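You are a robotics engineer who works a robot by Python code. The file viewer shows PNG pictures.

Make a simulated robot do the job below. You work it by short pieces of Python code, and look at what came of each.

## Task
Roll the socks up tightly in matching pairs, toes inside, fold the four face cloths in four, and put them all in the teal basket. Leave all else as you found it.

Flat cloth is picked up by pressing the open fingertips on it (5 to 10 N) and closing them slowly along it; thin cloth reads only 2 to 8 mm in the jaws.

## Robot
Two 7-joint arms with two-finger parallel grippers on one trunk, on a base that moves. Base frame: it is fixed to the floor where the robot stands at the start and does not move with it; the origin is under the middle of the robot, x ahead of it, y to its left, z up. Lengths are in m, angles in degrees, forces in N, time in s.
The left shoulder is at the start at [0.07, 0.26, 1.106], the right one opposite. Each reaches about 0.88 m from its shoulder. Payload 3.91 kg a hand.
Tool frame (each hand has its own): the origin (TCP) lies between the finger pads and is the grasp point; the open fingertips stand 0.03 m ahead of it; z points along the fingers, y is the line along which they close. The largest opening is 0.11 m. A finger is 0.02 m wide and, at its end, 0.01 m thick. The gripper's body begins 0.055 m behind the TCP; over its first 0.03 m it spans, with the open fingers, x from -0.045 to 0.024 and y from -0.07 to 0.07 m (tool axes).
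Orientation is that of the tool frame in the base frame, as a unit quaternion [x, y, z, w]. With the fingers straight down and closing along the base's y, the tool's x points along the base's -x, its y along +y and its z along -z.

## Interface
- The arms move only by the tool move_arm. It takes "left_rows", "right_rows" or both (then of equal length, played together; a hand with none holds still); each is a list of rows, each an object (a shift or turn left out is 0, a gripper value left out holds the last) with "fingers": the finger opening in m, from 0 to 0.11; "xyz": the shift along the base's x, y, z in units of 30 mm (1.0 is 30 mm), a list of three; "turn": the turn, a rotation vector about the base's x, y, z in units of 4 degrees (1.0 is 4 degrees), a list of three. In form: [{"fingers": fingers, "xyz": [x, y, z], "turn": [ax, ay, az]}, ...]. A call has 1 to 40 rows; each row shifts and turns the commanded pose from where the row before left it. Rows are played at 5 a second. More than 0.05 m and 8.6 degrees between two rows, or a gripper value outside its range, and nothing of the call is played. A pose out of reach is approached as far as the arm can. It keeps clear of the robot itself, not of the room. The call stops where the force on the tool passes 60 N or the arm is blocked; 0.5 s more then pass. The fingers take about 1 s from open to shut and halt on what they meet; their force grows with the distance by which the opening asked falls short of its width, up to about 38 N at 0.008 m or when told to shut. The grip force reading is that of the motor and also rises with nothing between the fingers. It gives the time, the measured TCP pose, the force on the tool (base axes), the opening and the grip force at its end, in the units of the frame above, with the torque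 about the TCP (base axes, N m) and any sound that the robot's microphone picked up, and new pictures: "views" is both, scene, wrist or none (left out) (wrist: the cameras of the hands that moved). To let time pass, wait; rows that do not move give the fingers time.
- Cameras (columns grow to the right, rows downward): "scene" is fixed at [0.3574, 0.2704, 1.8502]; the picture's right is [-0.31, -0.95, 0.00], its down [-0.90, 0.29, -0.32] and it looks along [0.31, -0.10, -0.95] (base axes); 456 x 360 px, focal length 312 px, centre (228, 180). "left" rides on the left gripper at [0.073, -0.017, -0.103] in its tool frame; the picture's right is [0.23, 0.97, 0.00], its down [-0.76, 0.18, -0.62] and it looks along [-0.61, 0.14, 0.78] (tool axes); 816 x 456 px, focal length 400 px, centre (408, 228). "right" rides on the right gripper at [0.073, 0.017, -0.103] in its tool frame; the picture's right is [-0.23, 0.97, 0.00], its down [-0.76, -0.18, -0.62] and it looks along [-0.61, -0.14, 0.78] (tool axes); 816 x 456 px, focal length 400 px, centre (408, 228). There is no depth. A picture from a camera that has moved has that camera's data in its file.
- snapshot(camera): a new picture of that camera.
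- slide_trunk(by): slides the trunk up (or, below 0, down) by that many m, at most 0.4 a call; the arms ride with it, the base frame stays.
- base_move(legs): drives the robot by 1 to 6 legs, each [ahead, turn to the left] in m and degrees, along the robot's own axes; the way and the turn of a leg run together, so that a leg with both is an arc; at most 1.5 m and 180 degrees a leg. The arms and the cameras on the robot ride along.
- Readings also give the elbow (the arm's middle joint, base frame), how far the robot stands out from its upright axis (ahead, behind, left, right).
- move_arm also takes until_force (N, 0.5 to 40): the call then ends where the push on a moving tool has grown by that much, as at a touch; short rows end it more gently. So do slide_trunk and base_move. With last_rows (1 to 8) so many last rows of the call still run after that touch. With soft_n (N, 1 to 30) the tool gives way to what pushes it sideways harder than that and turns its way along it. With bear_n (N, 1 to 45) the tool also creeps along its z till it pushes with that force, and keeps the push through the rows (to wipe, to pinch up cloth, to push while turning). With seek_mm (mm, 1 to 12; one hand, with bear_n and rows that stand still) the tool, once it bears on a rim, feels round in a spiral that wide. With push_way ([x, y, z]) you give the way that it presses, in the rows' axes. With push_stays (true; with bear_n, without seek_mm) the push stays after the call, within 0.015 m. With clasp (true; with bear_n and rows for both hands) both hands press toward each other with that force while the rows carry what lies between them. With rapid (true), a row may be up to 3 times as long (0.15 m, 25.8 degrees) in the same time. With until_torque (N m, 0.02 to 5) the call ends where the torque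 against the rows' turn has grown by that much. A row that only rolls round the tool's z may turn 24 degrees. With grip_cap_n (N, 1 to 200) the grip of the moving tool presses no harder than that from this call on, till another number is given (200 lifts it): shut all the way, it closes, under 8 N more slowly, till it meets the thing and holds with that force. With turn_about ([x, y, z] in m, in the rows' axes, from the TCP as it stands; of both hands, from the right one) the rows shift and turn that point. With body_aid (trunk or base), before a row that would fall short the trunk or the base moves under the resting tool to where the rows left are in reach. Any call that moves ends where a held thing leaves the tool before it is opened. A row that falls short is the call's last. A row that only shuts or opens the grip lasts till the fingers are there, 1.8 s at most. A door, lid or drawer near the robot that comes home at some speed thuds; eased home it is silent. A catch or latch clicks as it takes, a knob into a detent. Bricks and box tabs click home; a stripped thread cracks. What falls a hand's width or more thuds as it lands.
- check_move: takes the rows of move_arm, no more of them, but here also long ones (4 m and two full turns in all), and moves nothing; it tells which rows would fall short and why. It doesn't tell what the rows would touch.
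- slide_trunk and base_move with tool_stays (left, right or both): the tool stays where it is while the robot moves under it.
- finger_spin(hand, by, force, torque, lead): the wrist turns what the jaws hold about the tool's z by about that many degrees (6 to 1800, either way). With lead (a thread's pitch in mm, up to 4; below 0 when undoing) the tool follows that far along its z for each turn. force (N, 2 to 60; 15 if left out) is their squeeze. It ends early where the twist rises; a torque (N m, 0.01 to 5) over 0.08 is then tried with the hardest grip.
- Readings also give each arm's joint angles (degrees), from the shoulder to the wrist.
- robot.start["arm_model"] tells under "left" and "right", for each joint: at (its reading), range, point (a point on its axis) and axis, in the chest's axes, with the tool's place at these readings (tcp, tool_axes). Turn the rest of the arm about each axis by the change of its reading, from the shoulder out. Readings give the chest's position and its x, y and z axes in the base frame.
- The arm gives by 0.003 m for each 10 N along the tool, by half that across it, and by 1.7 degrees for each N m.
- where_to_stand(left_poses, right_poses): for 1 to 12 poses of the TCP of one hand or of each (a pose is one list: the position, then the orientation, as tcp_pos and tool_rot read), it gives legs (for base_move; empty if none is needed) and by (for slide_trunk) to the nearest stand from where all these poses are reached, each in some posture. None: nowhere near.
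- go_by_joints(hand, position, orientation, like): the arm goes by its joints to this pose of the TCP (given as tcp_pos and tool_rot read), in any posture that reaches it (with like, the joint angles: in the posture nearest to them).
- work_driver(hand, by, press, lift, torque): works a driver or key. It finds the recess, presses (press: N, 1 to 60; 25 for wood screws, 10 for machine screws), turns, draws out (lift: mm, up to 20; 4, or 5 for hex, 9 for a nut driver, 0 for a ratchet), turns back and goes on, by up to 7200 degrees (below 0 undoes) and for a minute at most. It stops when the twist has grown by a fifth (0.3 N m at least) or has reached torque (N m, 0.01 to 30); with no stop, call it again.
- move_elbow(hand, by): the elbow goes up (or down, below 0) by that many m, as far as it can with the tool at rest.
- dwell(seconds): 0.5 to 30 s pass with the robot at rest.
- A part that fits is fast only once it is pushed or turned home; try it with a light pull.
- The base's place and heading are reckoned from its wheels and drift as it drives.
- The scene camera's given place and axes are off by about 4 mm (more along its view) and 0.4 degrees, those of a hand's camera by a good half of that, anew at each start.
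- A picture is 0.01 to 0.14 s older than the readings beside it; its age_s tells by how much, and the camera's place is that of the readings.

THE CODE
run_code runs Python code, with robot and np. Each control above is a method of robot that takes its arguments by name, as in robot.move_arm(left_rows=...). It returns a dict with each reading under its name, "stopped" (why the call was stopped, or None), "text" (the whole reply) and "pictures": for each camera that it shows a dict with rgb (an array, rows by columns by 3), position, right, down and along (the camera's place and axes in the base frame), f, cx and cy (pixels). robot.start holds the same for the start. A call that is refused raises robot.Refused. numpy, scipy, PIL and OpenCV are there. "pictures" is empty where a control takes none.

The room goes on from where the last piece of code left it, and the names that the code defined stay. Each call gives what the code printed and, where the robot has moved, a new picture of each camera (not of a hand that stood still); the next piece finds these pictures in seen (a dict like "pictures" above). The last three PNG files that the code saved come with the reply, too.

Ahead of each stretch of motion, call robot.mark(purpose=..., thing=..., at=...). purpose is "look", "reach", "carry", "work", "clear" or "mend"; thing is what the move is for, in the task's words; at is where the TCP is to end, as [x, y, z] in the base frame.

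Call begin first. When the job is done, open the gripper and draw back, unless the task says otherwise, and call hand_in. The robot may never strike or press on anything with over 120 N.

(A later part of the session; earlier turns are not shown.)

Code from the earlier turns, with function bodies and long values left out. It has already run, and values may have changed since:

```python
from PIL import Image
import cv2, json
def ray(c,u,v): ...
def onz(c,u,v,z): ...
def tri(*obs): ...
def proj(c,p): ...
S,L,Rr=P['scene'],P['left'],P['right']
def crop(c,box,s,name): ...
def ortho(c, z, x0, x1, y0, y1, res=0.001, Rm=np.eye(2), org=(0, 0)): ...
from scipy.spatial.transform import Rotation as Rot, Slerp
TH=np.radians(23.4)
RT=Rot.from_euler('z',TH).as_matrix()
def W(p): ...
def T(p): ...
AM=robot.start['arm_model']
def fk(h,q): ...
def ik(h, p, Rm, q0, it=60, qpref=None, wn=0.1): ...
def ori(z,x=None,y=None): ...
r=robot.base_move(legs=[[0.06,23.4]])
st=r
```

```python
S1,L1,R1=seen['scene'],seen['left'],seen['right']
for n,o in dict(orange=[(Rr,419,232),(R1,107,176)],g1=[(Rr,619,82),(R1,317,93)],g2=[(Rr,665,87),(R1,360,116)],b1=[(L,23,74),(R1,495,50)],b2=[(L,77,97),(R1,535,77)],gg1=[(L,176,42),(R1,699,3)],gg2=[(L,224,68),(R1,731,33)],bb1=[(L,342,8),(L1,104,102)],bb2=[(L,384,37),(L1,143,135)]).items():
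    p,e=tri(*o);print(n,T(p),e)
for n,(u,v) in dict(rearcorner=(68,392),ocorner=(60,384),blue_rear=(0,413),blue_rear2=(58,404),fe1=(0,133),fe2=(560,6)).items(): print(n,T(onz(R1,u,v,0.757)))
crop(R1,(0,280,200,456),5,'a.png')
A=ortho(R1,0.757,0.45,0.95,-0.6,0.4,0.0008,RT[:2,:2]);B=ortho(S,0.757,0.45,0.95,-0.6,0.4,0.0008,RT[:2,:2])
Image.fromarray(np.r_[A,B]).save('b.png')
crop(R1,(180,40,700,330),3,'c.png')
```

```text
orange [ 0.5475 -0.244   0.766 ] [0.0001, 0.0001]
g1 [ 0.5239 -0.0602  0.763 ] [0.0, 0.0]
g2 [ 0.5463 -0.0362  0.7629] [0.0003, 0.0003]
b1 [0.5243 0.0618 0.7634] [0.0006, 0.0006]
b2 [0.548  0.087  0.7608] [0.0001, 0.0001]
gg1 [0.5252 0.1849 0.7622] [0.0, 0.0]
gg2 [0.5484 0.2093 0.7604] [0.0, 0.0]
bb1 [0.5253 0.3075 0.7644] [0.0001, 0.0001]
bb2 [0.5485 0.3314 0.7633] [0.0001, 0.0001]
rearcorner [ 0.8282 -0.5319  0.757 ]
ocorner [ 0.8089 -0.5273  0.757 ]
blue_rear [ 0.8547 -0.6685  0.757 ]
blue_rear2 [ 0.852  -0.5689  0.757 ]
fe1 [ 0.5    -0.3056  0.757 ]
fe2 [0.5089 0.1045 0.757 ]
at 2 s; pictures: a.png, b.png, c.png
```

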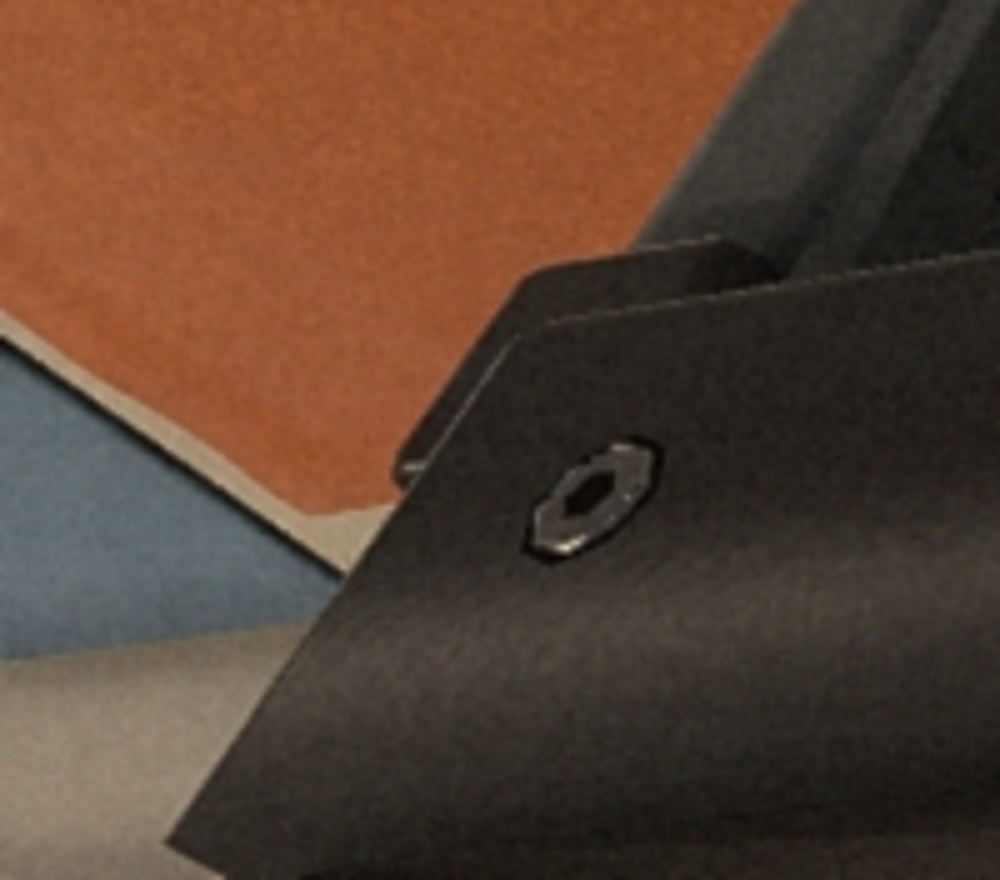

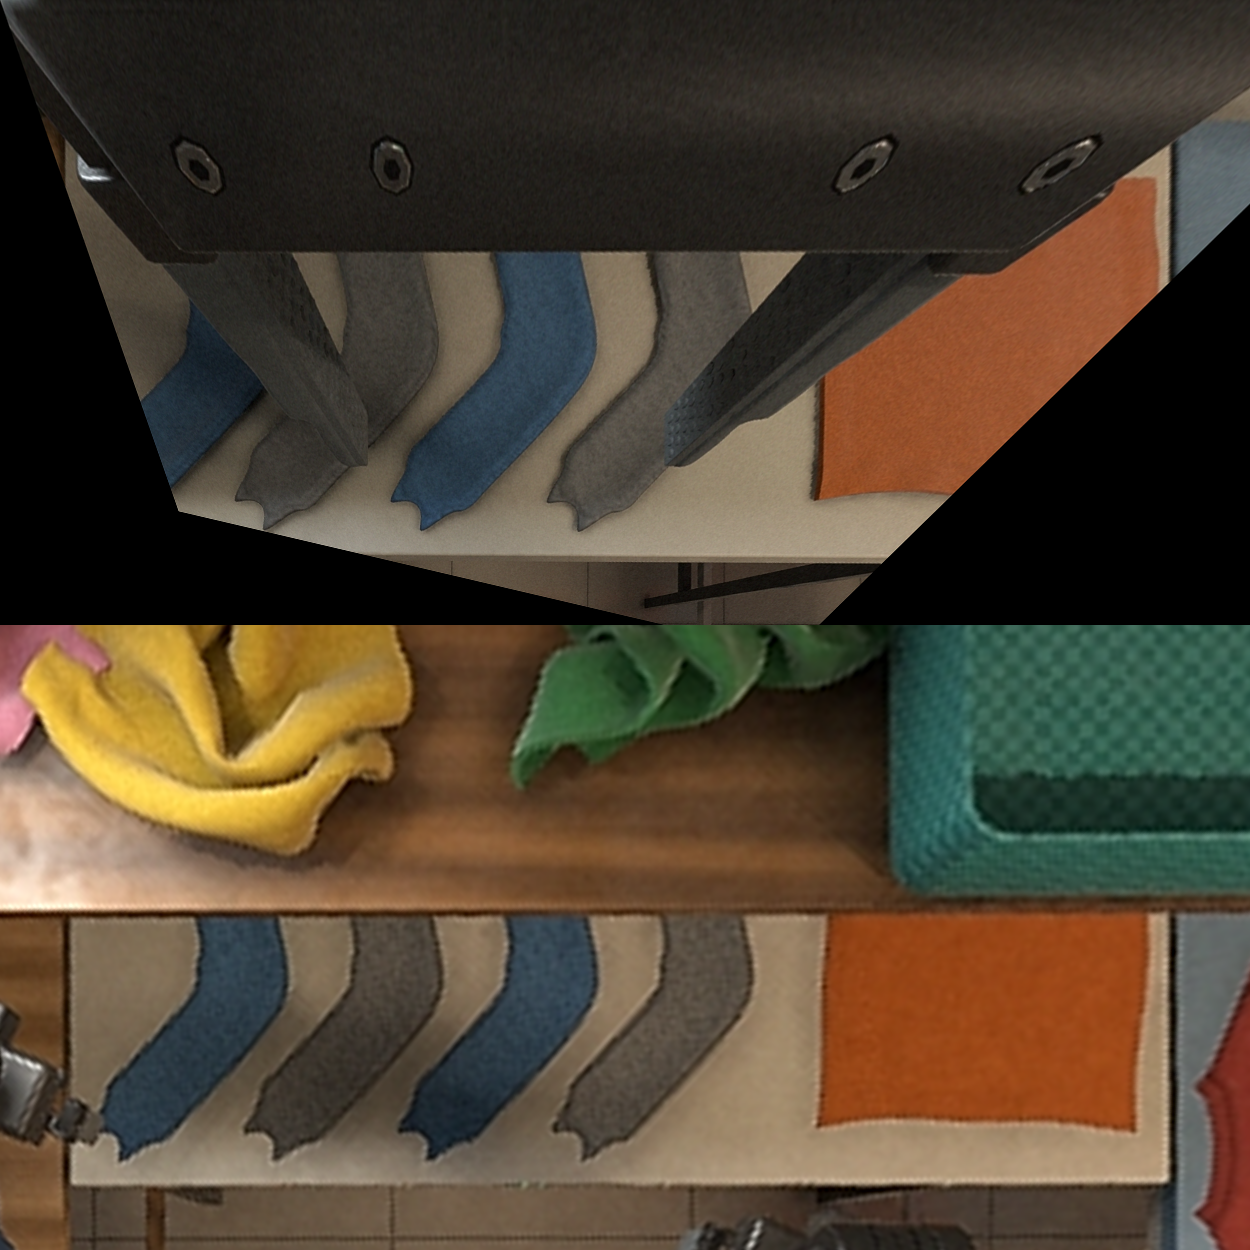

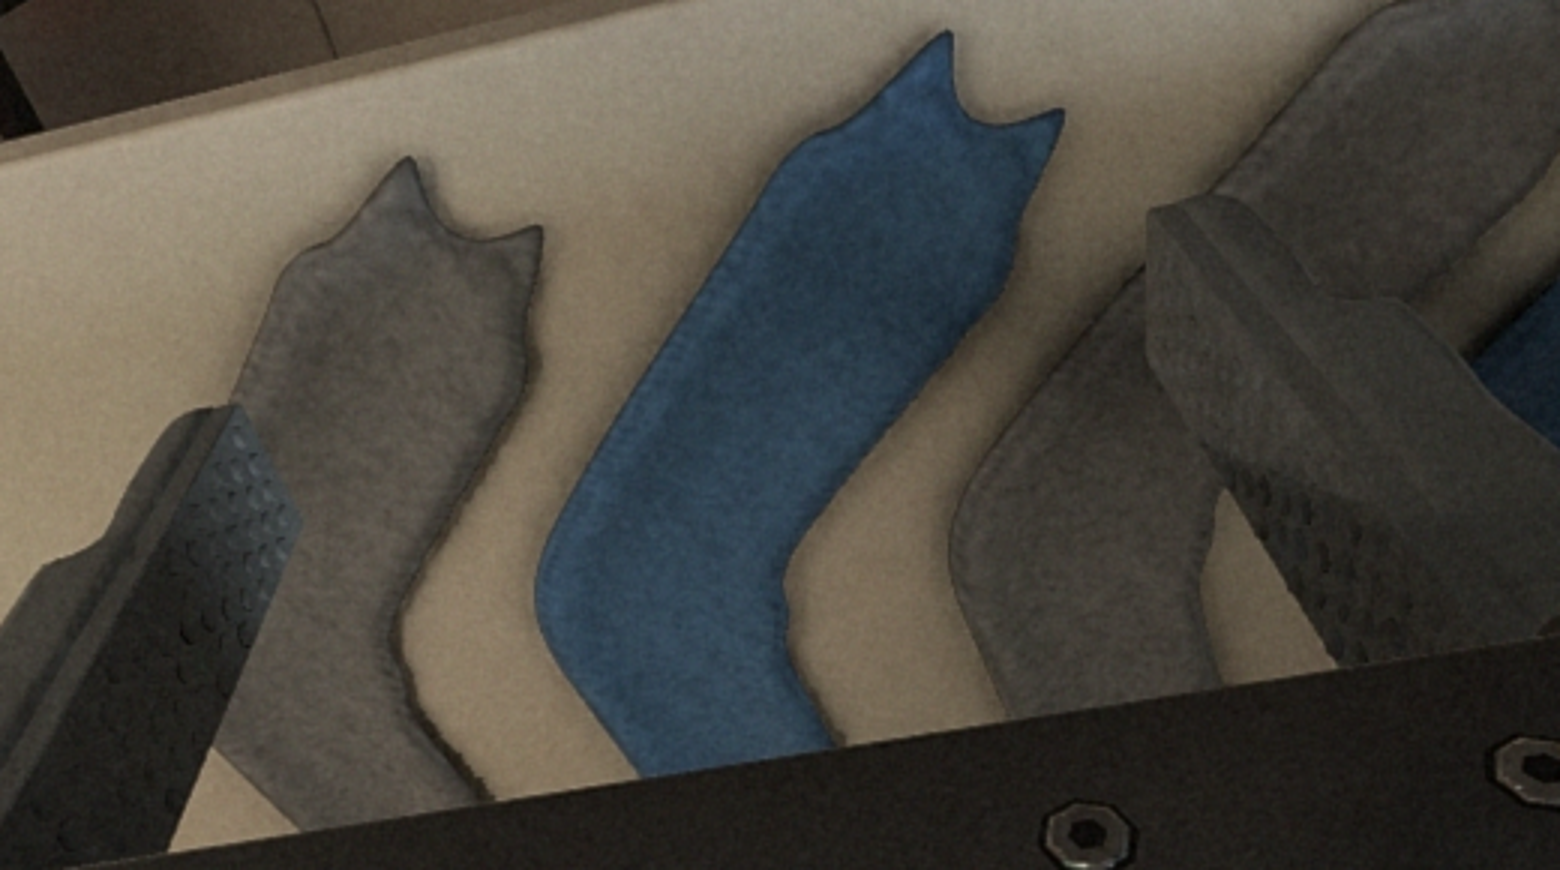

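```python
ZT=0.758
def Rx(d): return Rot.from_euler('x',d,degrees=True).as_matrix()
def Ry(d): return Rot.from_euler('y',d,degrees=True).as_matrix()
def Rz(d): return Rot.from_euler('z',d,degrees=True).as_matrix()
def pose(h): return T(st[h+'_tcp_pos']),RT.T@Rot.from_quat(st[h+'_tool_rot']).as_matrix()
def down(yaw,tilt=0,tdir=0):
    # tool x heads to 'yaw' (deg from +a); then the fingers are leaned by tilt toward heading tdir
    return Rz(tdir)@Ry(-tilt)@Rz(-tdir)@Rz(yaw)@np.diag([1.,-1,-1])
def ang(A,B): return np.degrees(Rot.from_matrix(B@A.T).magnitude())
def slerp(A,B,t): return Rot.from_rotvec(Rot.from_matrix(B@A.T).as_rotvec()*t).as_matrix()@A
def dense(wl=None,wr=None,step=0.04,astep=8.0,smooth=True,start=None):
    # waypoints: (p,R,fingers), None = keep; both lists equally long. returns per hand list of (p,R,f)
    hs={h:w for h,w in (('left',wl),('right',wr)) if w}
    K={}
    for h,w in hs.items():
        p,R_=pose(h) if not start else start[h][:2];k=[(p,R_,None)]
        for x in w:
            x=tuple(x)+(None,)*(3-len(x))
            k.append((k[-1][0] if x[0] is None else np.array(x[0],float),k[-1][1] if x[1] is None else x[1],x[2]))
        K[h]=k
    n=len(next(iter(K.values())))-1
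    d=[max(1e-3,max(max(np.linalg.norm(K[h][i+1][0]-K[h][i][0])/step,ang(K[h][i][1],K[h][i+1][1])/astep) for h in K)) for i in range(n)]
    d=[max(x,1.0) if any(K[h][i+1][2] is not None for h in K) and x<0.01 else x for i,x in enumerate(d)]
    s=np.r_[0,np.cumsum(d)];N=int(np.ceil(s[-1]-1e-6));out={}
    for h in K:
        o=[]
        for j in range(1,N+1):
            t=s[-1]*j/N;i=min(n-1,max(0,np.searchsorted(s,t-1e-9)-1));u=(t-s[i])/d[i]
            f=None
            for m in range(i+2):
                if K[h][m][2] is not None:f=K[h][m][2]
            o.append([K[h][i][0]*(1-u)+K[h][i+1][0]*u,slerp(K[h][i][1],K[h][i+1][1],u),f])
        if smooth and N>2:
            ps=np.array([K[h][0][0]]+[x[0] for x in o]);ps2=ps.copy();ps2[1:-1]=0.25*ps[:-2]+0.5*ps[1:-1]+0.25*ps[2:]
            for j in range(N):o[j][0]=ps2[j+1]
        out[h]=o
    return out
def torows(D,start=None):
    kw={}
    for h,o in D.items():
        p,R_=pose(h) if not start else start[h][:2];rows=[]
        for q,Q,f in o:
            row={'xyz':[float(x) for x in W(q-p)/0.03],'turn':[float(x) for x in W(np.degrees(Rot.from_matrix(Q@R_.T).as_rotvec()))/4]}
            if f is not None:row['fingers']=float(f)
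            rows.append(row);p,R_=q,Q
        kw[h+'_rows']=rows
    return kw
# obstacles (table coords): lo,hi
OB={'table':([0.505,-0.535,0.70],[0.86,0.345,ZT]),'shelf':([0.632,-0.55,1.04],[0.87,0.48,1.095]),'wall':([0.86,-2,0],[1.2,2,2.5]),'wood':([-0.2,0.345,0.70],[0.86,1.2,ZT]),'blue':([0.1,-1.5,0.70],[0.86,-0.535,ZT])}
def handpts(h,op=0.11):
    s=-1 if h=='left' else 1
    a=[(x,y,z,0) for x in(-0.045,0.024) for y in(-0.07,0,0.07) for z in(-0.055,-0.085)]
    a+=[(0,0,z,0.047) for z in(-0.11,-0.14)]+[(0,0,-0.19,0.062),(0.078,s*0.017,-0.108,0.024),(0.075,s*0.017,-0.15,0.02)]
    return np.array(a)
def clear(D):
    res={}
    for h,o in D.items():
        hp=handpts(h)
        for j,(p,R_,f) in enumerate(o):
            X=hp[:,:3]@R_.T+p
            for n,(lo,hi) in OB.items():
                dd=(np.linalg.norm(np.maximum(0,np.maximum(lo-X,X-hi)),axis=1)-hp[:,3]).min()
                if dd<0.03 and dd<res.get((h,n),(9,))[0]:res[(h,n)]=(round(float(dd),3),j)
    if len(D)==2 or True:
        N=len(next(iter(D.values())))
        for j in range(N):
            XX=[]
            for h in('left','right'):
                p,R_=D[h][j][:2] if h in D else pose(h);hp=handpts(h);XX.append((hp[:,:3]@R_.T+p,hp[:,3]))
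            dd=(np.linalg.norm(XX[0][0][:,None]-XX[1][0][None],axis=2)-XX[0][1][:,None]-XX[1][1][None]).min()
            if dd<0.05 and dd<res.get('hands',(9,))[0]:res['hands']=(round(float(dd),3),j)
    return res
def chk(D):
    N=len(next(iter(D.values())));k=int(np.ceil(N/40))
    D2={h:(o[k-1::k]+([o[-1]] if N%k else [])) for h,o in D.items()}
    print('rows',N,'clear',clear(D),'|',robot.check_move(**torows(D2))['text'])
def show():
    for h in('left','right'):
        p,R_=pose(h)
        print(h,'p',p,'z',R_[:,2].round(2),'x',R_[:,0].round(2),'op',st[h+'_opening'],'gf',st[h+'_finger_force'],'F',T(st[h+'_wrist_force']).round(1),'q',st[h+'_joint angles'],'el',T(st[h+'_elbow']).round(2))
    print('t',st['clock'],'chest z',st['chest position'][2],'stopped',st['stopped'],[ (k,v) for k,v in st.items() if 'sound' in k or 'heard' in k or 'short' in k])
def mv(**kw):
    global st
    r=robot.move_arm(**kw);st={**{k:v for k,v in st.items() if k.startswith(('left_','right_','chest','clock'))},**r}
    ex=[l for l in r['text'].split('\n') if not l.startswith(('left_','right_','clock','trunk travel','robot x','stands out','chest'))]
    if ex:print('  >',ex)
    return r
def play(D,**kw):
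    R_=torows(D);N=len(next(iter(R_.values())));k=int(np.ceil(N/40));m=int(np.ceil(N/k))
    for i in range(0,N,m):
        r=mv(**{a:b[i:i+m] for a,b in R_.items()},**kw)
        if r['stopped']:break
    return r
def go(wl=None,wr=None,step=0.04,astep=8.0,smooth=True,**kw): return play(dense(wl,wr,step,astep,smooth),**kw)
def mark(purpose,thing,p): robot.mark(purpose=purpose,thing=thing,at=[float(x) for x in W(p)])
def snap(c): return robot.snapshot(camera=c)['pictures'][c]
def tview(c,z=0.761,a0=0.42,a1=0.9,b0=-0.6,b1=0.4,res=0.0008,grid=0.05):
    im=ortho(c,z,a0,a1,b0,b1,res,RT[:2,:2]).copy();ov=im.copy()
    for a in np.arange(np.ceil(a0/grid)*grid,a1,grid):
        y=int(round((a1-a)/res));cv2.line(ov,(0,y),(im.shape[1],y),(255,255,255),1);cv2.putText(im,'%.2f'%a,(2,y-2),0,0.45,(255,255,0),1);cv2.putText(ov,'%.2f'%a,(2,y-2),0,0.45,(255,255,0),1)
    for b in np.arange(np.ceil(b0/grid)*grid,b1,grid):
        x=int(round((b1-b)/res));cv2.line(ov,(x,0),(x,im.shape[0]),(255,255,255),1);cv2.putText(im,'%.2f'%b,(x+2,12),0,0.45,(255,255,0),1);cv2.putText(ov,'%.2f'%b,(x+2,12),0,0.45,(255,255,0),1)
    return cv2.addWeighted(im,0.75,ov,0.25,0)
def save(a,n): Image.fromarray(a).save(n)
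show()
wr=[((0.49,-0.02,0.90),down(120,10),0.03),((0.52,-0.06,0.885),down(60,25)),((0.59,-0.10,0.875),down(0,45))]
wl=[((0.45,0.42,0.94),down(166,7,-41),0.04),((0.48,0.32,0.91),down(152,14,-41)),((0.52,0.22,0.87),down(139,20,-41))]
D=dense(wl,wr);chk(D)
```

```text
left p [0.4309 0.5285 0.964 ] z [-0. -0. -1.] x [-1. -0.  0.] op 0.1102 gf 0.1 F [-0.2  0.2 -0.1] q [-12.4, 119.4, 6.8, 114.8, -70.7, 22.9, 123.7] el [0.2  0.58 1.28]
right p [0.5154 0.0074 0.9334] z [-0. -0. -1.] x [-1. -0.  0.] op 0.1102 gf 0.1 F [-0.4 -0.1  0.1] q [130.6, -9.5, -128.4, 102.4, -37.9, 30.6, -157.7] el [ 0.42 -0.18  1.33]
t 2.0 chest z 1.1063 stopped None []
rows 24 clear {} | every row is in reach
at 2 s; pictures: scene
```

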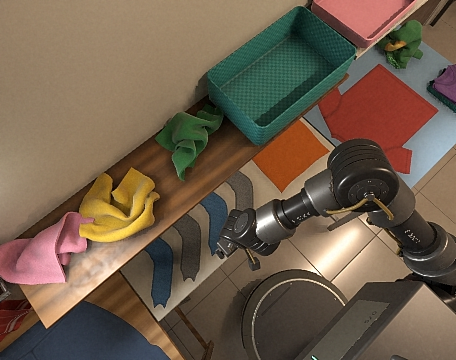

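```python
mark('reach','gray socks',(0.59,-0.10,0.875))
r=play(D);show()
Lc,Rc=snap('left'),snap('right')
save(np.r_[tview(Rc),tview(Lc)],'a.png')
```

```text
> ["left joints allow a turn about the tool's z of: [300.0, -40.0]", "right joints allow a turn about the tool's z of: [140.0, -210.0]"]
left p [0.5204 0.2194 0.8699] z [ 0.25 -0.22 -0.94] x [-0.71  0.61 -0.34] op 0.0398 gf 0.0 F [-0.3  0.1  0.4] q [-54.4, 145.2, 36.7, 130.8, -34.3, -9.5, 132.0] el [0.4  0.45 1.27]
right p [ 0.5897 -0.0998  0.8754] z [ 0.71 -0.   -0.71] x [0.71 0.   0.71] op 0.0303 gf 0.0 F [-0.6 -0.2 -0.3] q [115.8, -3.4, -131.0, 123.1, -66.0, -37.2, 35.6] el [ 0.48 -0.23  1.25]
t 7.3 chest z 1.1072 stopped None []
at 7 s; pictures: scene, right, left, a.png
```

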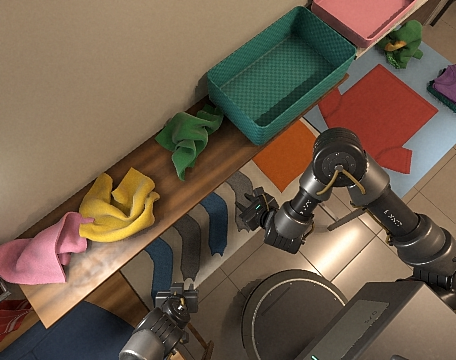

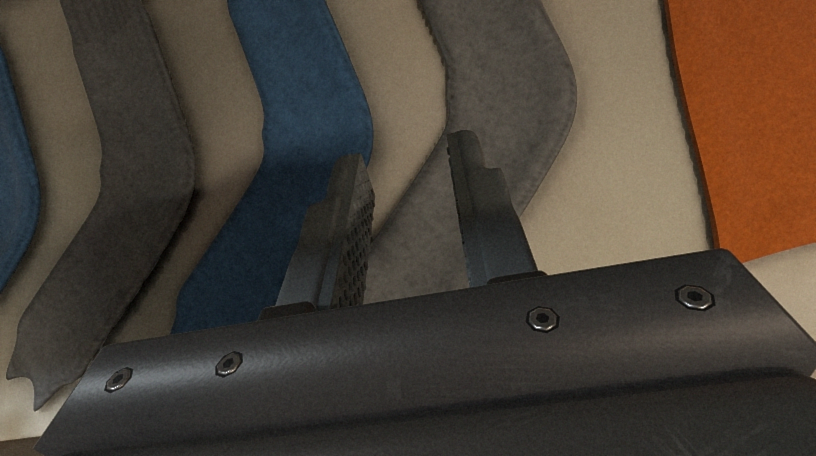

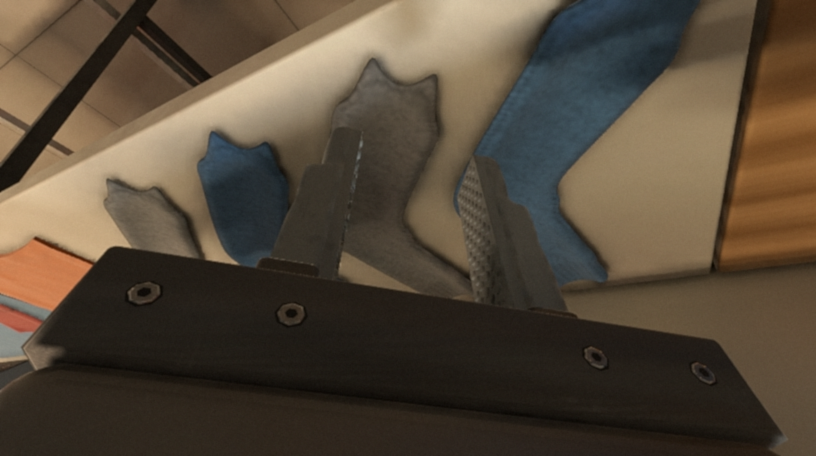

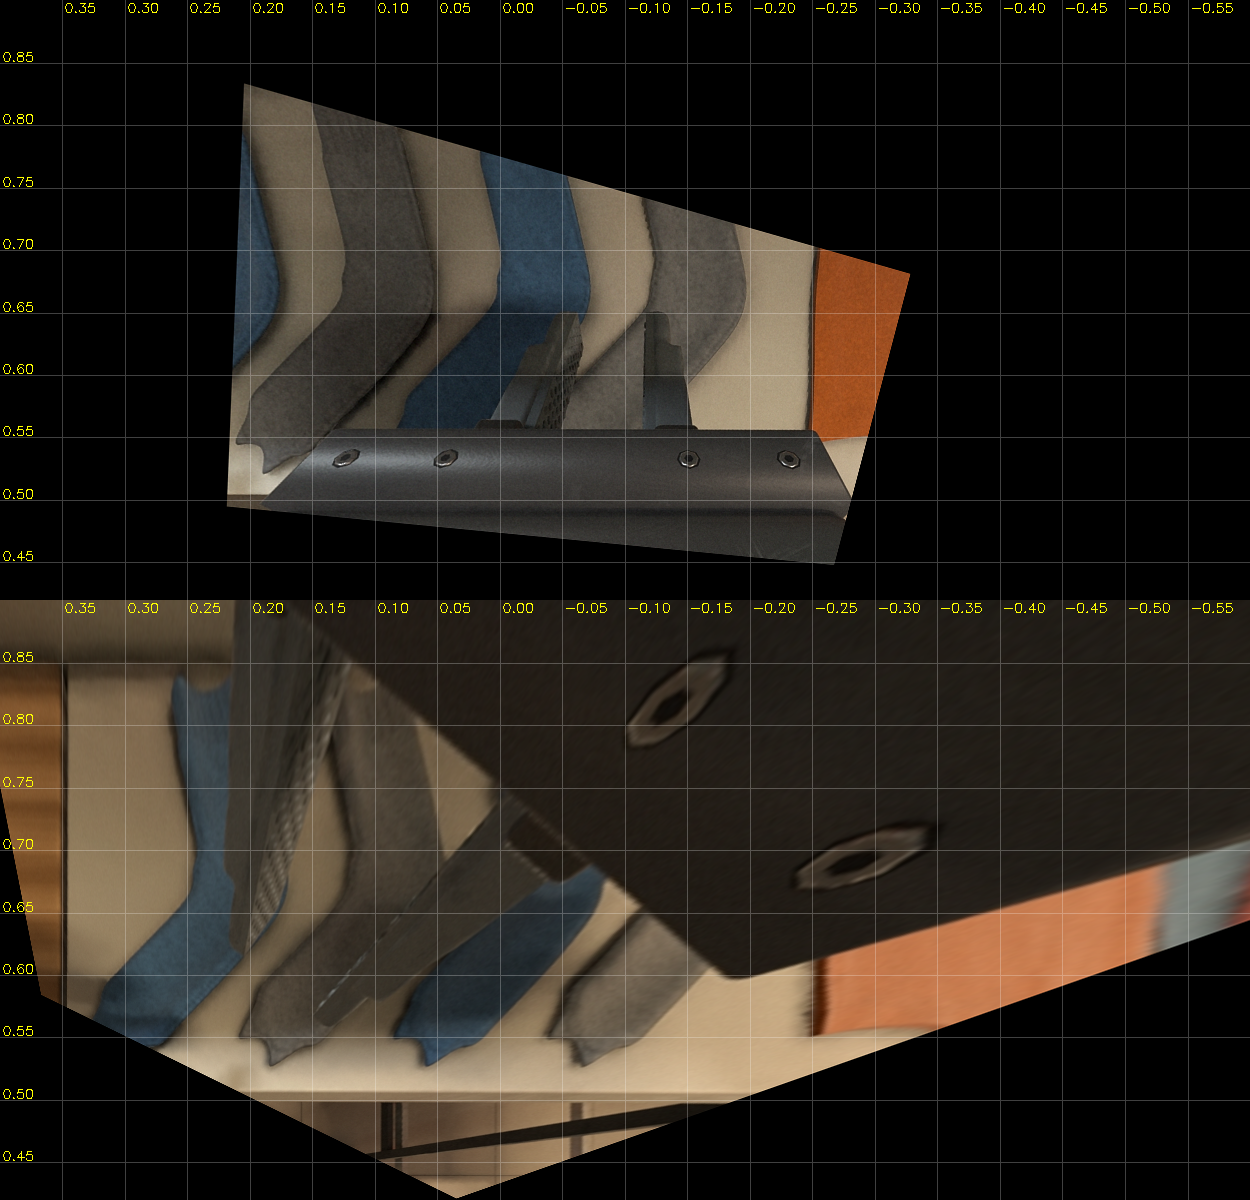

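```python
def chest():
    return T(st['chest position']),RT.T@np.array(st['chest axes']).T
print(chest(), T(fk('left',st['left_joint angles'])[0]@np.array(st['chest axes'])+st['chest position']), fk('left',st['left_joint angles'])[0]@chest()[1].T+chest()[0])
```

```text
(array([ 0.0594, -0.0114,  1.1072]), array([[ 1.0001, -0.001 ,  0.0001],
       [ 0.001 ,  1.0001,  0.0006],
       [-0.0001, -0.0006,  1.    ]])) [0.5203 0.2191 0.8702] [0.5203 0.2191 0.8702]
at 7 s; pictures: none, as the robot has not moved
```

```python
from scipy.optimize import least_squares
def family(h,p,R_,dz=0,n=24,pr=True):
    c,C=chest();c=c+[0,0,dz];pc=C.T@(np.array(p)-c);Rc_=C.T@R_
    rg=np.array(AM[h]['range']);out=[]
    Wp=pc-0.19*Rc_[:,2];sh=np.array(AM[h]['point'][1]);u=(Wp-sh)/np.linalg.norm(Wp-sh)
    e1=np.array([0,0,-1.])-u*(-u[2]);e1/=np.linalg.norm(e1);e2=np.cross(u,e1);e2*=np.sign(e2@np.cross(u,[0,0,-1.]))*(1 if h=='left' else -1)
    q=np.array([20,20,-20,90,0,0,0.])
    for sw in range(0,181,15):
        dv=e1*np.cos(np.radians(sw))+e2*np.sin(np.radians(sw))
        def f(q):
            pp,RR,pts,_=fk(h,q);e=pts[3]-sh;e=e-u*(e@u);e/=np.linalg.norm(e)
            return np.r_[pp-pc,0.2*Rot.from_matrix(RR@Rc_.T).as_rotvec(),0.1*(e-dv)]
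        best=None
        for q7 in (q[6],-120,0,120):
            q0=q.copy();q0[6]=q7;q0=np.clip(q0,rg[:,0]+1,rg[:,1]-1)
            s=least_squares(f,q0,bounds=(rg[:,0],rg[:,1]),max_nfev=40,x_scale=50)
            if best is None or s.cost<best.cost:best=s
            if s.cost<1e-8:break
        q=best.x;el=C@fk(h,q)[2][3]+c;ok=best.cost<1e-7
        if ok:
            out.append((sw,q.copy(),el))
            if pr:print('  sw',sw,q.round(0),'elbow',el.round(2))
    return out
print('R cuff');_=family('right',(0.785,0.115,0.785),down(0,50))
print('R cuff dest');_=family('right',(0.715,-0.13,0.785),down(0,50))
print('L toe');_=family('left',(0.555,0.178,0.79),down(139,20,-41))
print('L toe dest');_=family('left',(0.485,-0.07,0.79),down(139,20,-41))
```

```text
R cuff
  sw 30 [  56.  -23.  -57.   37.   14.  -59. -133.] elbow [ 0.42 -0.1   0.93]
  sw 45 [  59.  -20.  -63.   38.    2.  -60. -117.] elbow [ 0.43 -0.12  0.94]
  sw 60 [  63.  -19.  -69.   38.  -11.  -59. -100.] elbow [ 0.44 -0.12  0.96]
  sw 75 [ 67. -19. -76.  35. -21. -56. -86.] elbow [ 0.45 -0.12  0.98]
  sw 90 [ 70. -21. -83.  32. -29. -51. -74.] elbow [ 0.45 -0.11  1.  ]
  sw 105 [ 73. -23. -90.  29. -34. -46. -64.] elbow [ 0.45 -0.1   1.01]
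R cuff dest
  sw 0 [ 26.  -7. -28.  94.  51. -68. 155.] elbow [ 0.32 -0.21  0.78]
  sw 30 [  33.   11.  -44.   97.   19.  -76. -153.] elbow [ 0.35 -0.32  0.8 ]
  sw 45 [  40.   18.  -48.   97.  -16.  -77. -114.] elbow [ 0.38 -0.36  0.84]
  sw 60 [ 49.  21. -57.  95. -40. -73. -83.] elbow [ 0.41 -0.38  0.88]
  sw 75 [ 59.  23. -70.  94. -50. -69. -61.] elbow [ 0.44 -0.39  0.93]
  sw 90 [ 69.  22. -85.  94. -53. -63. -45.] elbow [ 0.47 -0.39  0.98]
  sw 105 [  79.   20. -100.   94.  -53.  -57.  -32.] elbow [ 0.49 -0.37  1.03]
  sw 120 [  88.   16. -115.   94.  -49.  -52.  -20.] elbow [ 0.5  -0.35  1.08]
  sw 135 [  96.   10. -130.   95.  -44.  -47.   -9.] elbow [ 0.51 -0.31  1.13]
  sw 150 [ 102.    2. -143.   96.  -38.  -42.    1.] elbow [ 0.5  -0.27  1.16]
L toe
L toe dest
at 7 s; pictures: none, as the robot has not moved
```

```python
def line(h,d,n,f=None):
    row={'xyz':[float(x) for x in W(np.array(d,float)/n)/0.03]}
    if f is not None: row['fingers']=float(f)
    return [dict(row) for _ in range(n)]
def touch(h,dmax=0.025,F=3,n=None):
    n=n or int(np.ceil(dmax/0.002))
    return mv(**{h+'_rows':line(h,(0,0,-dmax),n)},until_force=F)
mark('reach','gray sock (right)',(0.591,-0.104,0.79))
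go(wr=[((0.591,-0.104,0.803),None)],step=0.025)
show()
touch('right',0.025,3);show()
```

```text
> ["right joints allow a turn about the tool's z of: [140.0, -210.0]"]
left p [0.5206 0.2192 0.8702] z [ 0.25 -0.22 -0.94] x [-0.71  0.61 -0.34] op 0.0398 gf 0.0 F [-0.5  0.   0.6] q [-54.1, 145.1, 36.8, 130.9, -34.4, -9.4, 132.0] el [0.4  0.45 1.27]
right p [ 0.591  -0.1045  0.8019] z [ 0.71 -0.   -0.71] x [0.71 0.   0.71] op 0.0303 gf 0.2 F [-0.3  0.1 -0.2] q [104.0, -3.1, -133.5, 117.5, -67.5, -45.9, 33.5] el [ 0.5  -0.23  1.18]
t 8.4 chest z 1.1056 stopped None []
  > ["right joints allow a turn about the tool's z of: [140.0, -210.0]", "stopped in row 10 (right hand): the force on the tool changed by as much as was asked; the commanded pose now lies on the row's line, as far along as the tool got"]
left p [0.5204 0.2193 0.8703] z [ 0.26 -0.22 -0.94] x [-0.71  0.61 -0.34] op 0.0398 gf 0.0 F [-0.4 -0.1  0.7] q [-54.0, 145.1, 36.8, 130.9, -34.4, -9.3, 132.0] el [0.4  0.45 1.27]
right p [ 0.5911 -0.1047  0.7904] z [ 0.71 -0.   -0.71] x [0.71 0.   0.71] op 0.0303 gf 0.1 F [-0.  -0.1  0.8] q [101.2, -2.0, -132.3, 116.2, -69.0, -47.6, 32.2] el [ 0.5  -0.24  1.16]
t 10.8 chest z 1.105 stopped stopped in row 10 (right hand): the force on the tool changed by as much as was asked; the commanded pose now lies on the row's line, as far along as the tool got []
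at 11 s; pictures: scene, right
```

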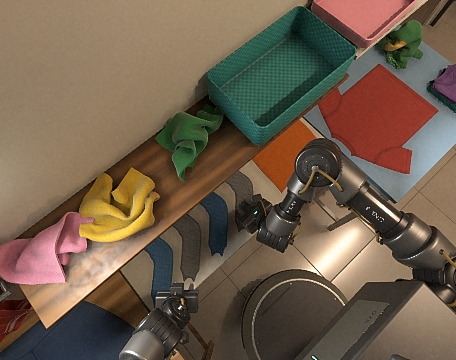

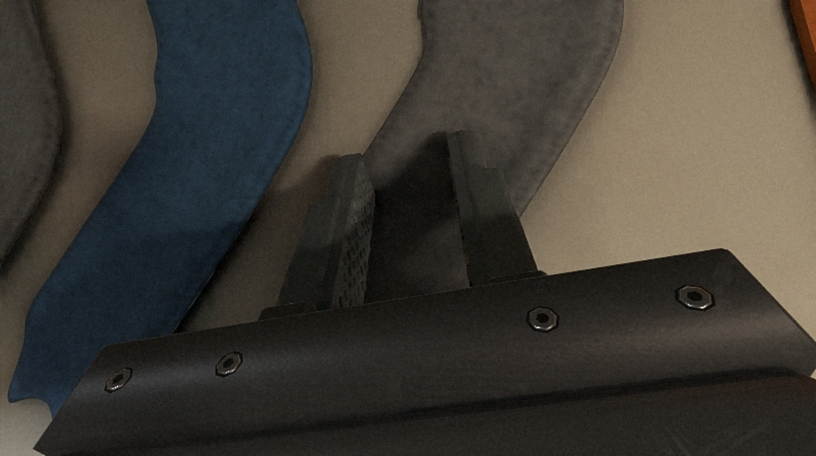

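```python
mark('work','gray sock (right)',(0.521,-0.104,0.79))
r=mv(right_rows=line('right',(0,0,0),1)+line('right',(-0.07,0,0),7),bear_n=4,push_way=[0,0,-1]);show()
save(np.r_[tview(snap('scene'),a0=0.4,a1=0.75),tview(snap('left'),a0=0.4,a1=0.75)],'a.png')
```

```text
> ["right joints allow a turn about the tool's z of: [100.0, -230.0]"]
left p [0.5201 0.2194 0.8703] z [ 0.25 -0.22 -0.94] x [-0.71  0.61 -0.34] op 0.0398 gf 0.1 F [-0.3 -0.1  0.4] q [-54.1, 145.1, 36.8, 130.9, -34.4, -9.3, 132.0] el [0.4  0.45 1.27]
right p [ 0.5205 -0.1045  0.7902] z [ 0.71 -0.   -0.71] x [0.71 0.   0.71] op 0.0303 gf 0.0 F [0.7 0.  3.3] q [101.0, -15.3, -137.3, 128.6, -85.0, -47.7, 65.9] el [ 0.49 -0.15  1.15]
t 12.9 chest z 1.1052 stopped None []
at 13 s; pictures: scene, right, a.png
```

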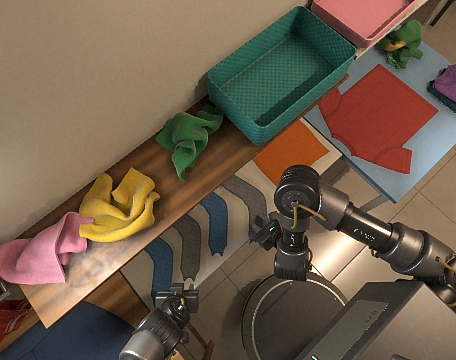

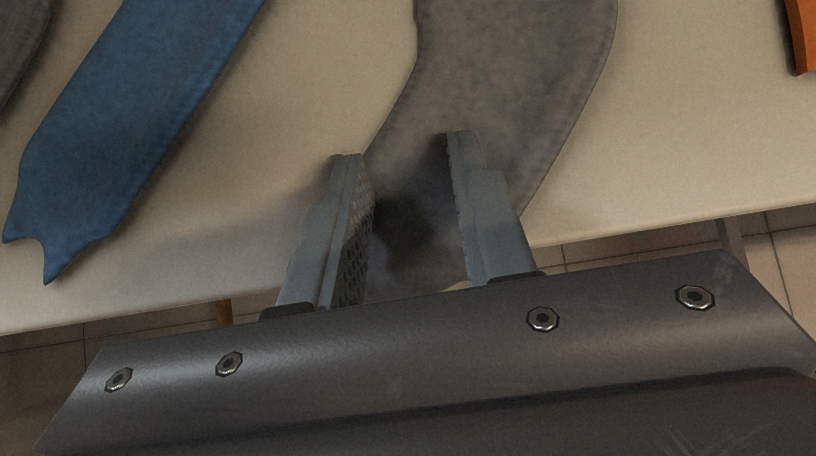

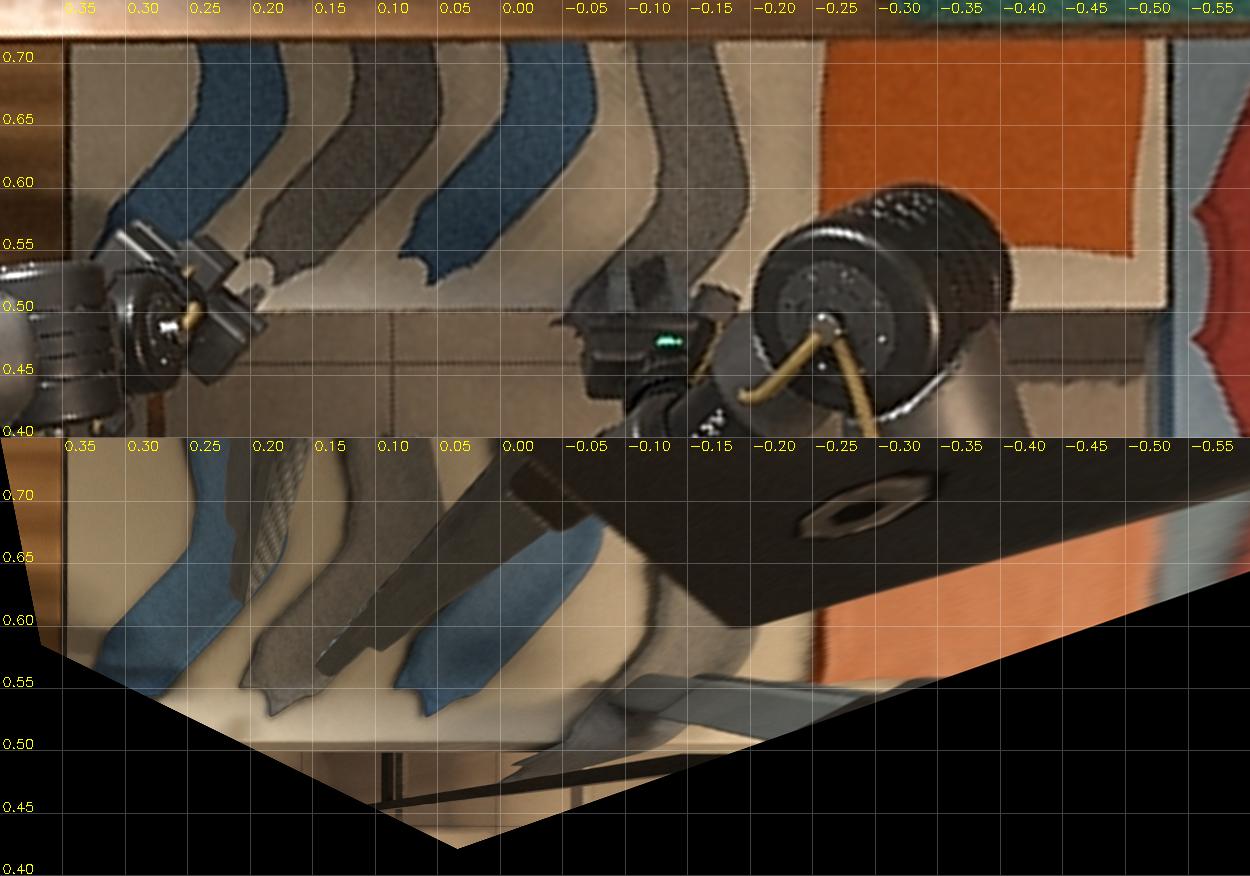

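```python
crop(snap('left'),(0,100,300,300),4,'a.png')
RCF=down(14,50,14)
wr=[((0.525,-0.102,0.825),None,0.04),((0.66,0.03,0.84),down(8,48,8)),((0.778,0.110,0.825),RCF)]
wl=[((0.525,0.214,0.865),None,0.04),((0.545,0.192,0.85),None),((0.565,0.173,0.83),None)]
D=dense(wl,wr);chk(D)
```

```text
rows 10 clear {('right', 'shelf'): (0.028, 6), 'hands': (0.038, 7)} | left hand would fall short: row 8, 9, 10 (row 8: joint 1, 2 at its end (1 is at the shoulder); short by 0.004 m and 0.0 degrees; another posture of the arm reaches the last pose; with body_aid the robot looks for a place from which the rows are in reach)
at 14 s; pictures: scene, a.png
```

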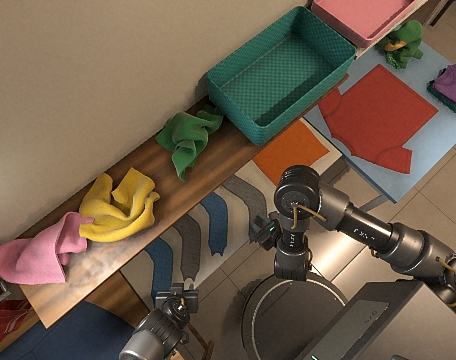

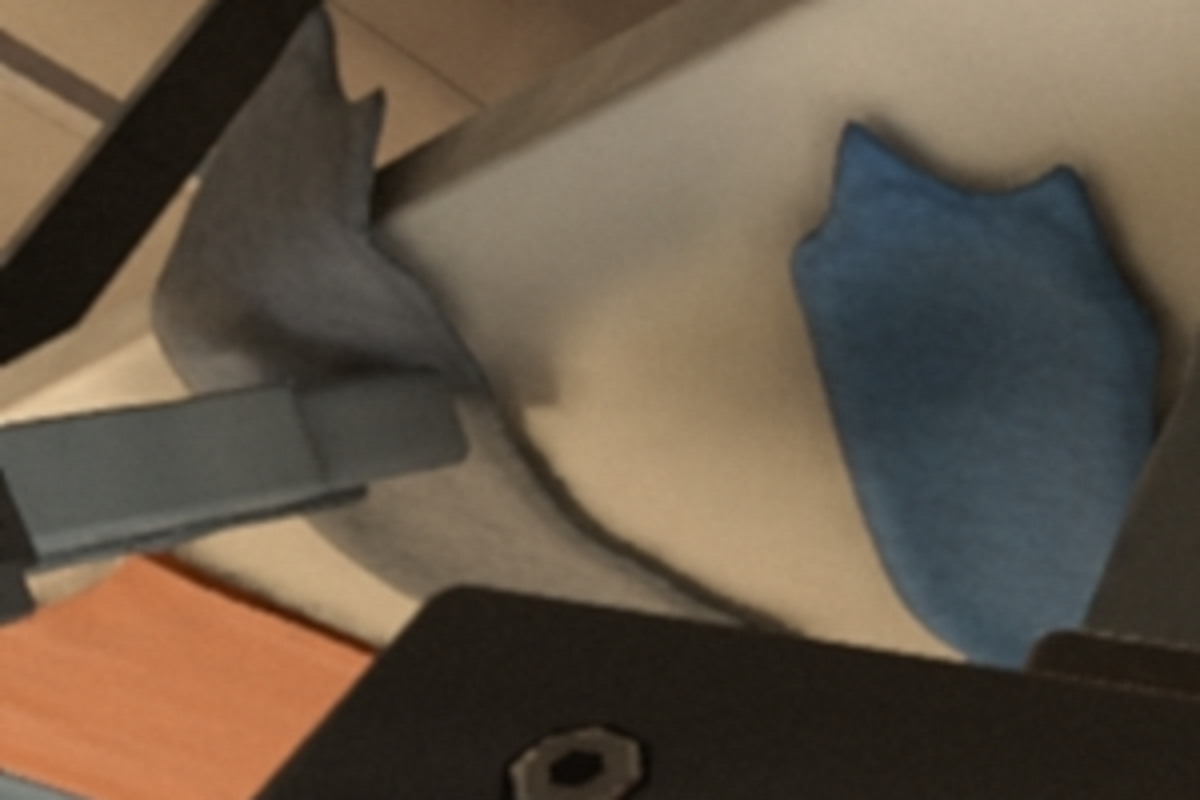

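```python
rng=np.random.default_rng(0)
def sols(h,p,R_,dz=0,n=40,pr=True):
    c,C=chest();c=c+[0,0,dz];pc=C.T@(np.array(p)-c);Rc_=C.T@R_
    rg=np.array(AM[h]['range']);out=[]
    for k in range(n):
        q0=rg[:,0]+(rg[:,1]-rg[:,0])*rng.uniform(0.1,0.9,7)
        q,e,er,pts=ik(h,pc,Rc_,q0,it=50,wn=0.0)
        if e<5e-4 and er<0.3:
            m=np.minimum(q-rg[:,0],rg[:,1]-q)
            if all(np.abs(q-o[0]).max()>10 for o in out):out.append((q,C@pts[3]+c,m.min()))
    out.sort(key=lambda o:o[1][2])
    if pr:
        for q,el,m in out:print('  ',q.round(0),'elbow',el.round(2),'margin',round(m))
    return out
for nm,p,R_ in [('toe unfl',(0.567,0.171,0.794),down(139,20,-41)),('dest unfl',(0.497,-0.074,0.80),down(139,20,-41)),('toe fl',(0.567,0.171,0.794),down(-41,30,-41)),('dest fl',(0.497,-0.074,0.80),down(-41,30,-41))]:
    print(nm);sols('left',p,R_)
```

```text
toe unfl
   [ 71.  37. -73. 114. -83. -23. 120.] elbow [0.43 0.45 1.01] margin 1
   [  88.   38. -100.  116.  -64.  -18.  123.] elbow [0.45 0.46 1.09] margin 20
   [ 102.   33. -123.  117.  -46.  -15.  127.] elbow [0.46 0.43 1.16] margin 24
dest unfl
   [ 87.  -2. -97. 107. -76. -23. 156.] elbow [0.51 0.2  1.08] margin 8
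   [ 109.  -11. -125.  110.  -43.  -14.  166.] elbow [0.48 0.15 1.21] margin 6
   [ 117.  -18. -136.  111.  -28.  -11.  171.] elbow [0.45 0.11 1.25] margin 1
toe fl
   [ 56.  39. -55. 119. -84. -31. -68.] elbow [0.4  0.47 0.95] margin 0
   [ 66.  43. -71. 119. -72. -29. -67.] elbow [0.4  0.48 0.99] margin 12
   [ 77.  44. -88. 120. -61. -27. -65.] elbow [0.41 0.49 1.04] margin 23
   [  95.   41. -117.  121.  -42.  -25.  -61.] elbow [0.43 0.47 1.12] margin 23
   [ 112.   28. -147.  121.  -16.  -23.  -56.] elbow [0.46 0.41 1.21] margin 0
dest fl
   [  23.   -6.  -53.  116.   25. -107.  172.] elbow [0.29 0.18 0.77] margin 0
   [  45.    0.  -83.  113.   78. -113.  157.] elbow [0.4  0.22 0.84] margin 2
   [ 78.   1. -90. 113. -82. -39. -24.] elbow [0.5  0.23 1.03] margin 2
   [  93.   -2. -109.  114.  -62.  -33.  -19.] elbow [0.51 0.21 1.12] margin 21
   [ 107.   -9. -125.  116.  -42.  -29.  -14.] elbow [0.49 0.16 1.19] margin 14
   [ 118.  -19. -140.  116.  -23.  -27.   -7.] elbow [0.45 0.1  1.25] margin 4
at 14 s; pictures: none, as the robot has not moved
```

```python
def ikT(h,p,R_,q0,dz=0,wn=0.0):
    c,C=chest();c=c+[0,0,dz];q,e,er,pts=ik(h,C.T@(np.array(p)-c),C.T@R_,q0,wn=wn);return q,e,er
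def fkT(h,q,dz=0):
    c,C=chest();c=c+[0,0,dz];p,R_,pts,_=fk(h,q);return C@p+c,C@R_,pts@C.T+c
def armclear(h,q,dz=0):
    p,R_,pts=fkT(h,q,dz);X=[];
    for t in np.linspace(0,1,6):X.append(np.r_[pts[3]*(1-t)+pts[5]*t,0.075 if t==0 else 0.052])
    hp=handpts(h);X=np.r_[np.array(X),np.c_[hp[:,:3]@R_.T+p,hp[:,3]],[np.r_[p+0.03*R_[:,2],0.01]]]
    return {n:round(float((np.linalg.norm(np.maximum(0,np.maximum(lo-X[:,:3],X[:,:3]-hi)),axis=1)-X[:,3]).min()),3) for n,(lo,hi) in OB.items()}
def jpath(h,q1,n=10):
    q0=np.array(st[h+'_joint angles'])
    for t in np.linspace(0,1,n+1):
        q=q0*(1-t)+np.array(q1)*t;p,R_,pts=fkT(h,q);ac=armclear(h,q)
        print(round(t,2),p.round(2),'el',pts[3].round(2),'wr',pts[5].round(2),{k:v for k,v in ac.items() if v<0.06})
RLT=down(139,20,-41)
q1,e,er=ikT('left',(0.55,0.186,0.85),RLT,[88,38,-100,116,-64,-18,123]);print(q1,e)
jpath('left',q1)
```

```text
[ 94.6805  40.9169 -97.5838 123.073  -68.9463 -12.4378 129.284 ] 7.850462293418876e-17
0.0 [0.52 0.22 0.87] el [0.4  0.45 1.27] wr [0.47 0.26 1.05] {}
0.1 [0.54 0.34 0.91] el [0.32 0.51 1.3 ] wr [0.46 0.35 1.09] {}
0.2 [0.52 0.43 0.93] el [0.25 0.56 1.29] wr [0.43 0.43 1.1 ] {}
0.3 [0.49 0.49 0.92] el [0.18 0.6  1.25] wr [0.4  0.48 1.09] {}
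0.4 [0.47 0.49 0.88] el [0.15 0.62 1.19] wr [0.38 0.5  1.05] {}
0.5 [0.47 0.46 0.84] el [0.15 0.63 1.12] wr [0.38 0.49 1.01] {'wood': 0.049}
0.6 [0.49 0.4  0.82] el [0.19 0.62 1.06] wr [0.4  0.46 0.98] {'table': 0.046, 'wood': 0.021}
0.7 [0.51 0.33 0.81] el [0.25 0.6  1.03] wr [0.44 0.4  0.97] {'table': 0.012, 'wood': 0.029}
0.8 [0.52 0.26 0.81] el [0.32 0.57 1.03] wr [0.47 0.34 0.97] {'table': 0.018}
0.9 [0.53 0.21 0.83] el [0.39 0.52 1.06] wr [0.49 0.28 1.  ] {'table': 0.032}
1.0 [0.55 0.19 0.85] el [0.43 0.47 1.13] wr [0.5  0.23 1.03] {'table': 0.054}
at 14 s; pictures: none, as the robot has not moved
```

```python
def gbj(h,p,R_,like):
    global st
    r=robot.go_by_joints(hand=h,position=[float(x) for x in W(p)],orientation=[float(x) for x in Rot.from_matrix(RT@R_).as_quat()],like=[float(x) for x in like])
    st={**{k:v for k,v in st.items() if k.startswith(('left_','right_','chest','clock'))},**r}
    ex=[l for l in r['text'].split('\n') if not l.startswith(('left_','right_','clock','trunk travel','robot x','stands out','chest'))]
    if ex:print('  >',ex)
mark('reach','gray sock (left), toe',(0.545,0.19,0.875))
q1,e,er=ikT('left',(0.545,0.19,0.875),RLT,q1)
gbj('left',(0.545,0.19,0.875),RLT,q1);show()
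wl=[((0.548,0.188,0.865),None,0.04),((0.556,0.18,0.845),None),((0.566,0.172,0.822),RLT)]
wr=[((0.525,-0.102,0.822),None,0.04),((0.66,0.03,0.83),down(8,48,8)),((0.778,0.110,0.82),RCF)]
D=dense(wl,wr);chk(D)
```

```text
left p [0.545  0.1906 0.8753] z [ 0.26 -0.23 -0.94] x [-0.71  0.61 -0.34] op 0.0398 gf 0.1 F [-0.6 -0.1  0.3] q [97.8, 42.0, -96.8, 125.1, -70.3, -9.3, 131.2] el [0.43 0.48 1.14]
right p [ 0.5203 -0.1047  0.7901] z [ 0.71 -0.   -0.71] x [0.71 0.   0.71] op 0.0303 gf 0.1 F [-0.6  0.3  3.8] q [101.1, -15.8, -138.1, 128.3, -84.0, -47.7, 65.9] el [ 0.49 -0.15  1.15]
t 19.2 chest z 1.1072 stopped None []
rows 10 clear {'hands': (0.03, 7)} | every row is in reach
at 19 s; pictures: scene, left
```

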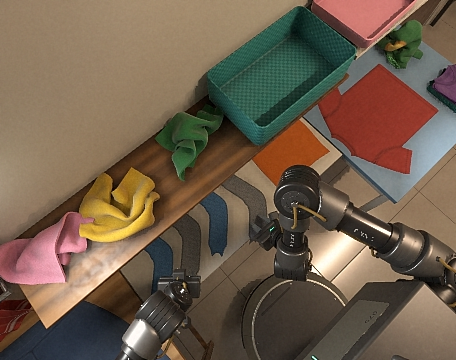

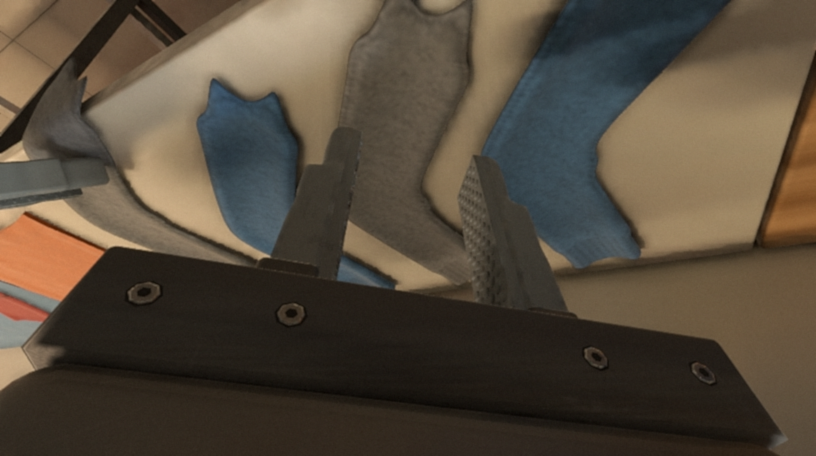

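```python
mark('reach','gray sock (left), cuff and toe',(0.778,0.110,0.82))
play(D);show();print(armclear('right',st['right_joint angles']))
Rc=snap('right')
save(tview(Rc,a0=0.65,a1=0.9,b0=-0.05,b1=0.28,res=0.0004),'a.png')
```

```text
> ["left joints allow a turn about the tool's z of: [300.0, -40.0]", "right joints allow a turn about the tool's z of: [230.0, -150.0]"]
left p [0.566  0.1715 0.8217] z [ 0.26 -0.22 -0.94] x [-0.71  0.62 -0.34] op 0.0398 gf 0.0 F [-0.2  0.1  0.1] q [90.8, 37.9, -99.1, 117.6, -66.0, -15.7, 125.8] el [0.45 0.46 1.11]
right p [0.7783 0.1092 0.8192] z [ 0.74  0.18 -0.64] x [0.63 0.15 0.76] op 0.0401 gf 0.0 F [-0.4  0.1 -0.2] q [88.2, -16.6, -117.3, 49.7, -39.5, -25.8, -36.9] el [ 0.48 -0.14  1.08]
t 21.9 chest z 1.1086 stopped None []
{'table': 0.032, 'shelf': 0.018, 'wall': 0.05, 'wood': 0.196, 'blue': 0.438}
at 22 s; pictures: scene, right, left, a.png
```

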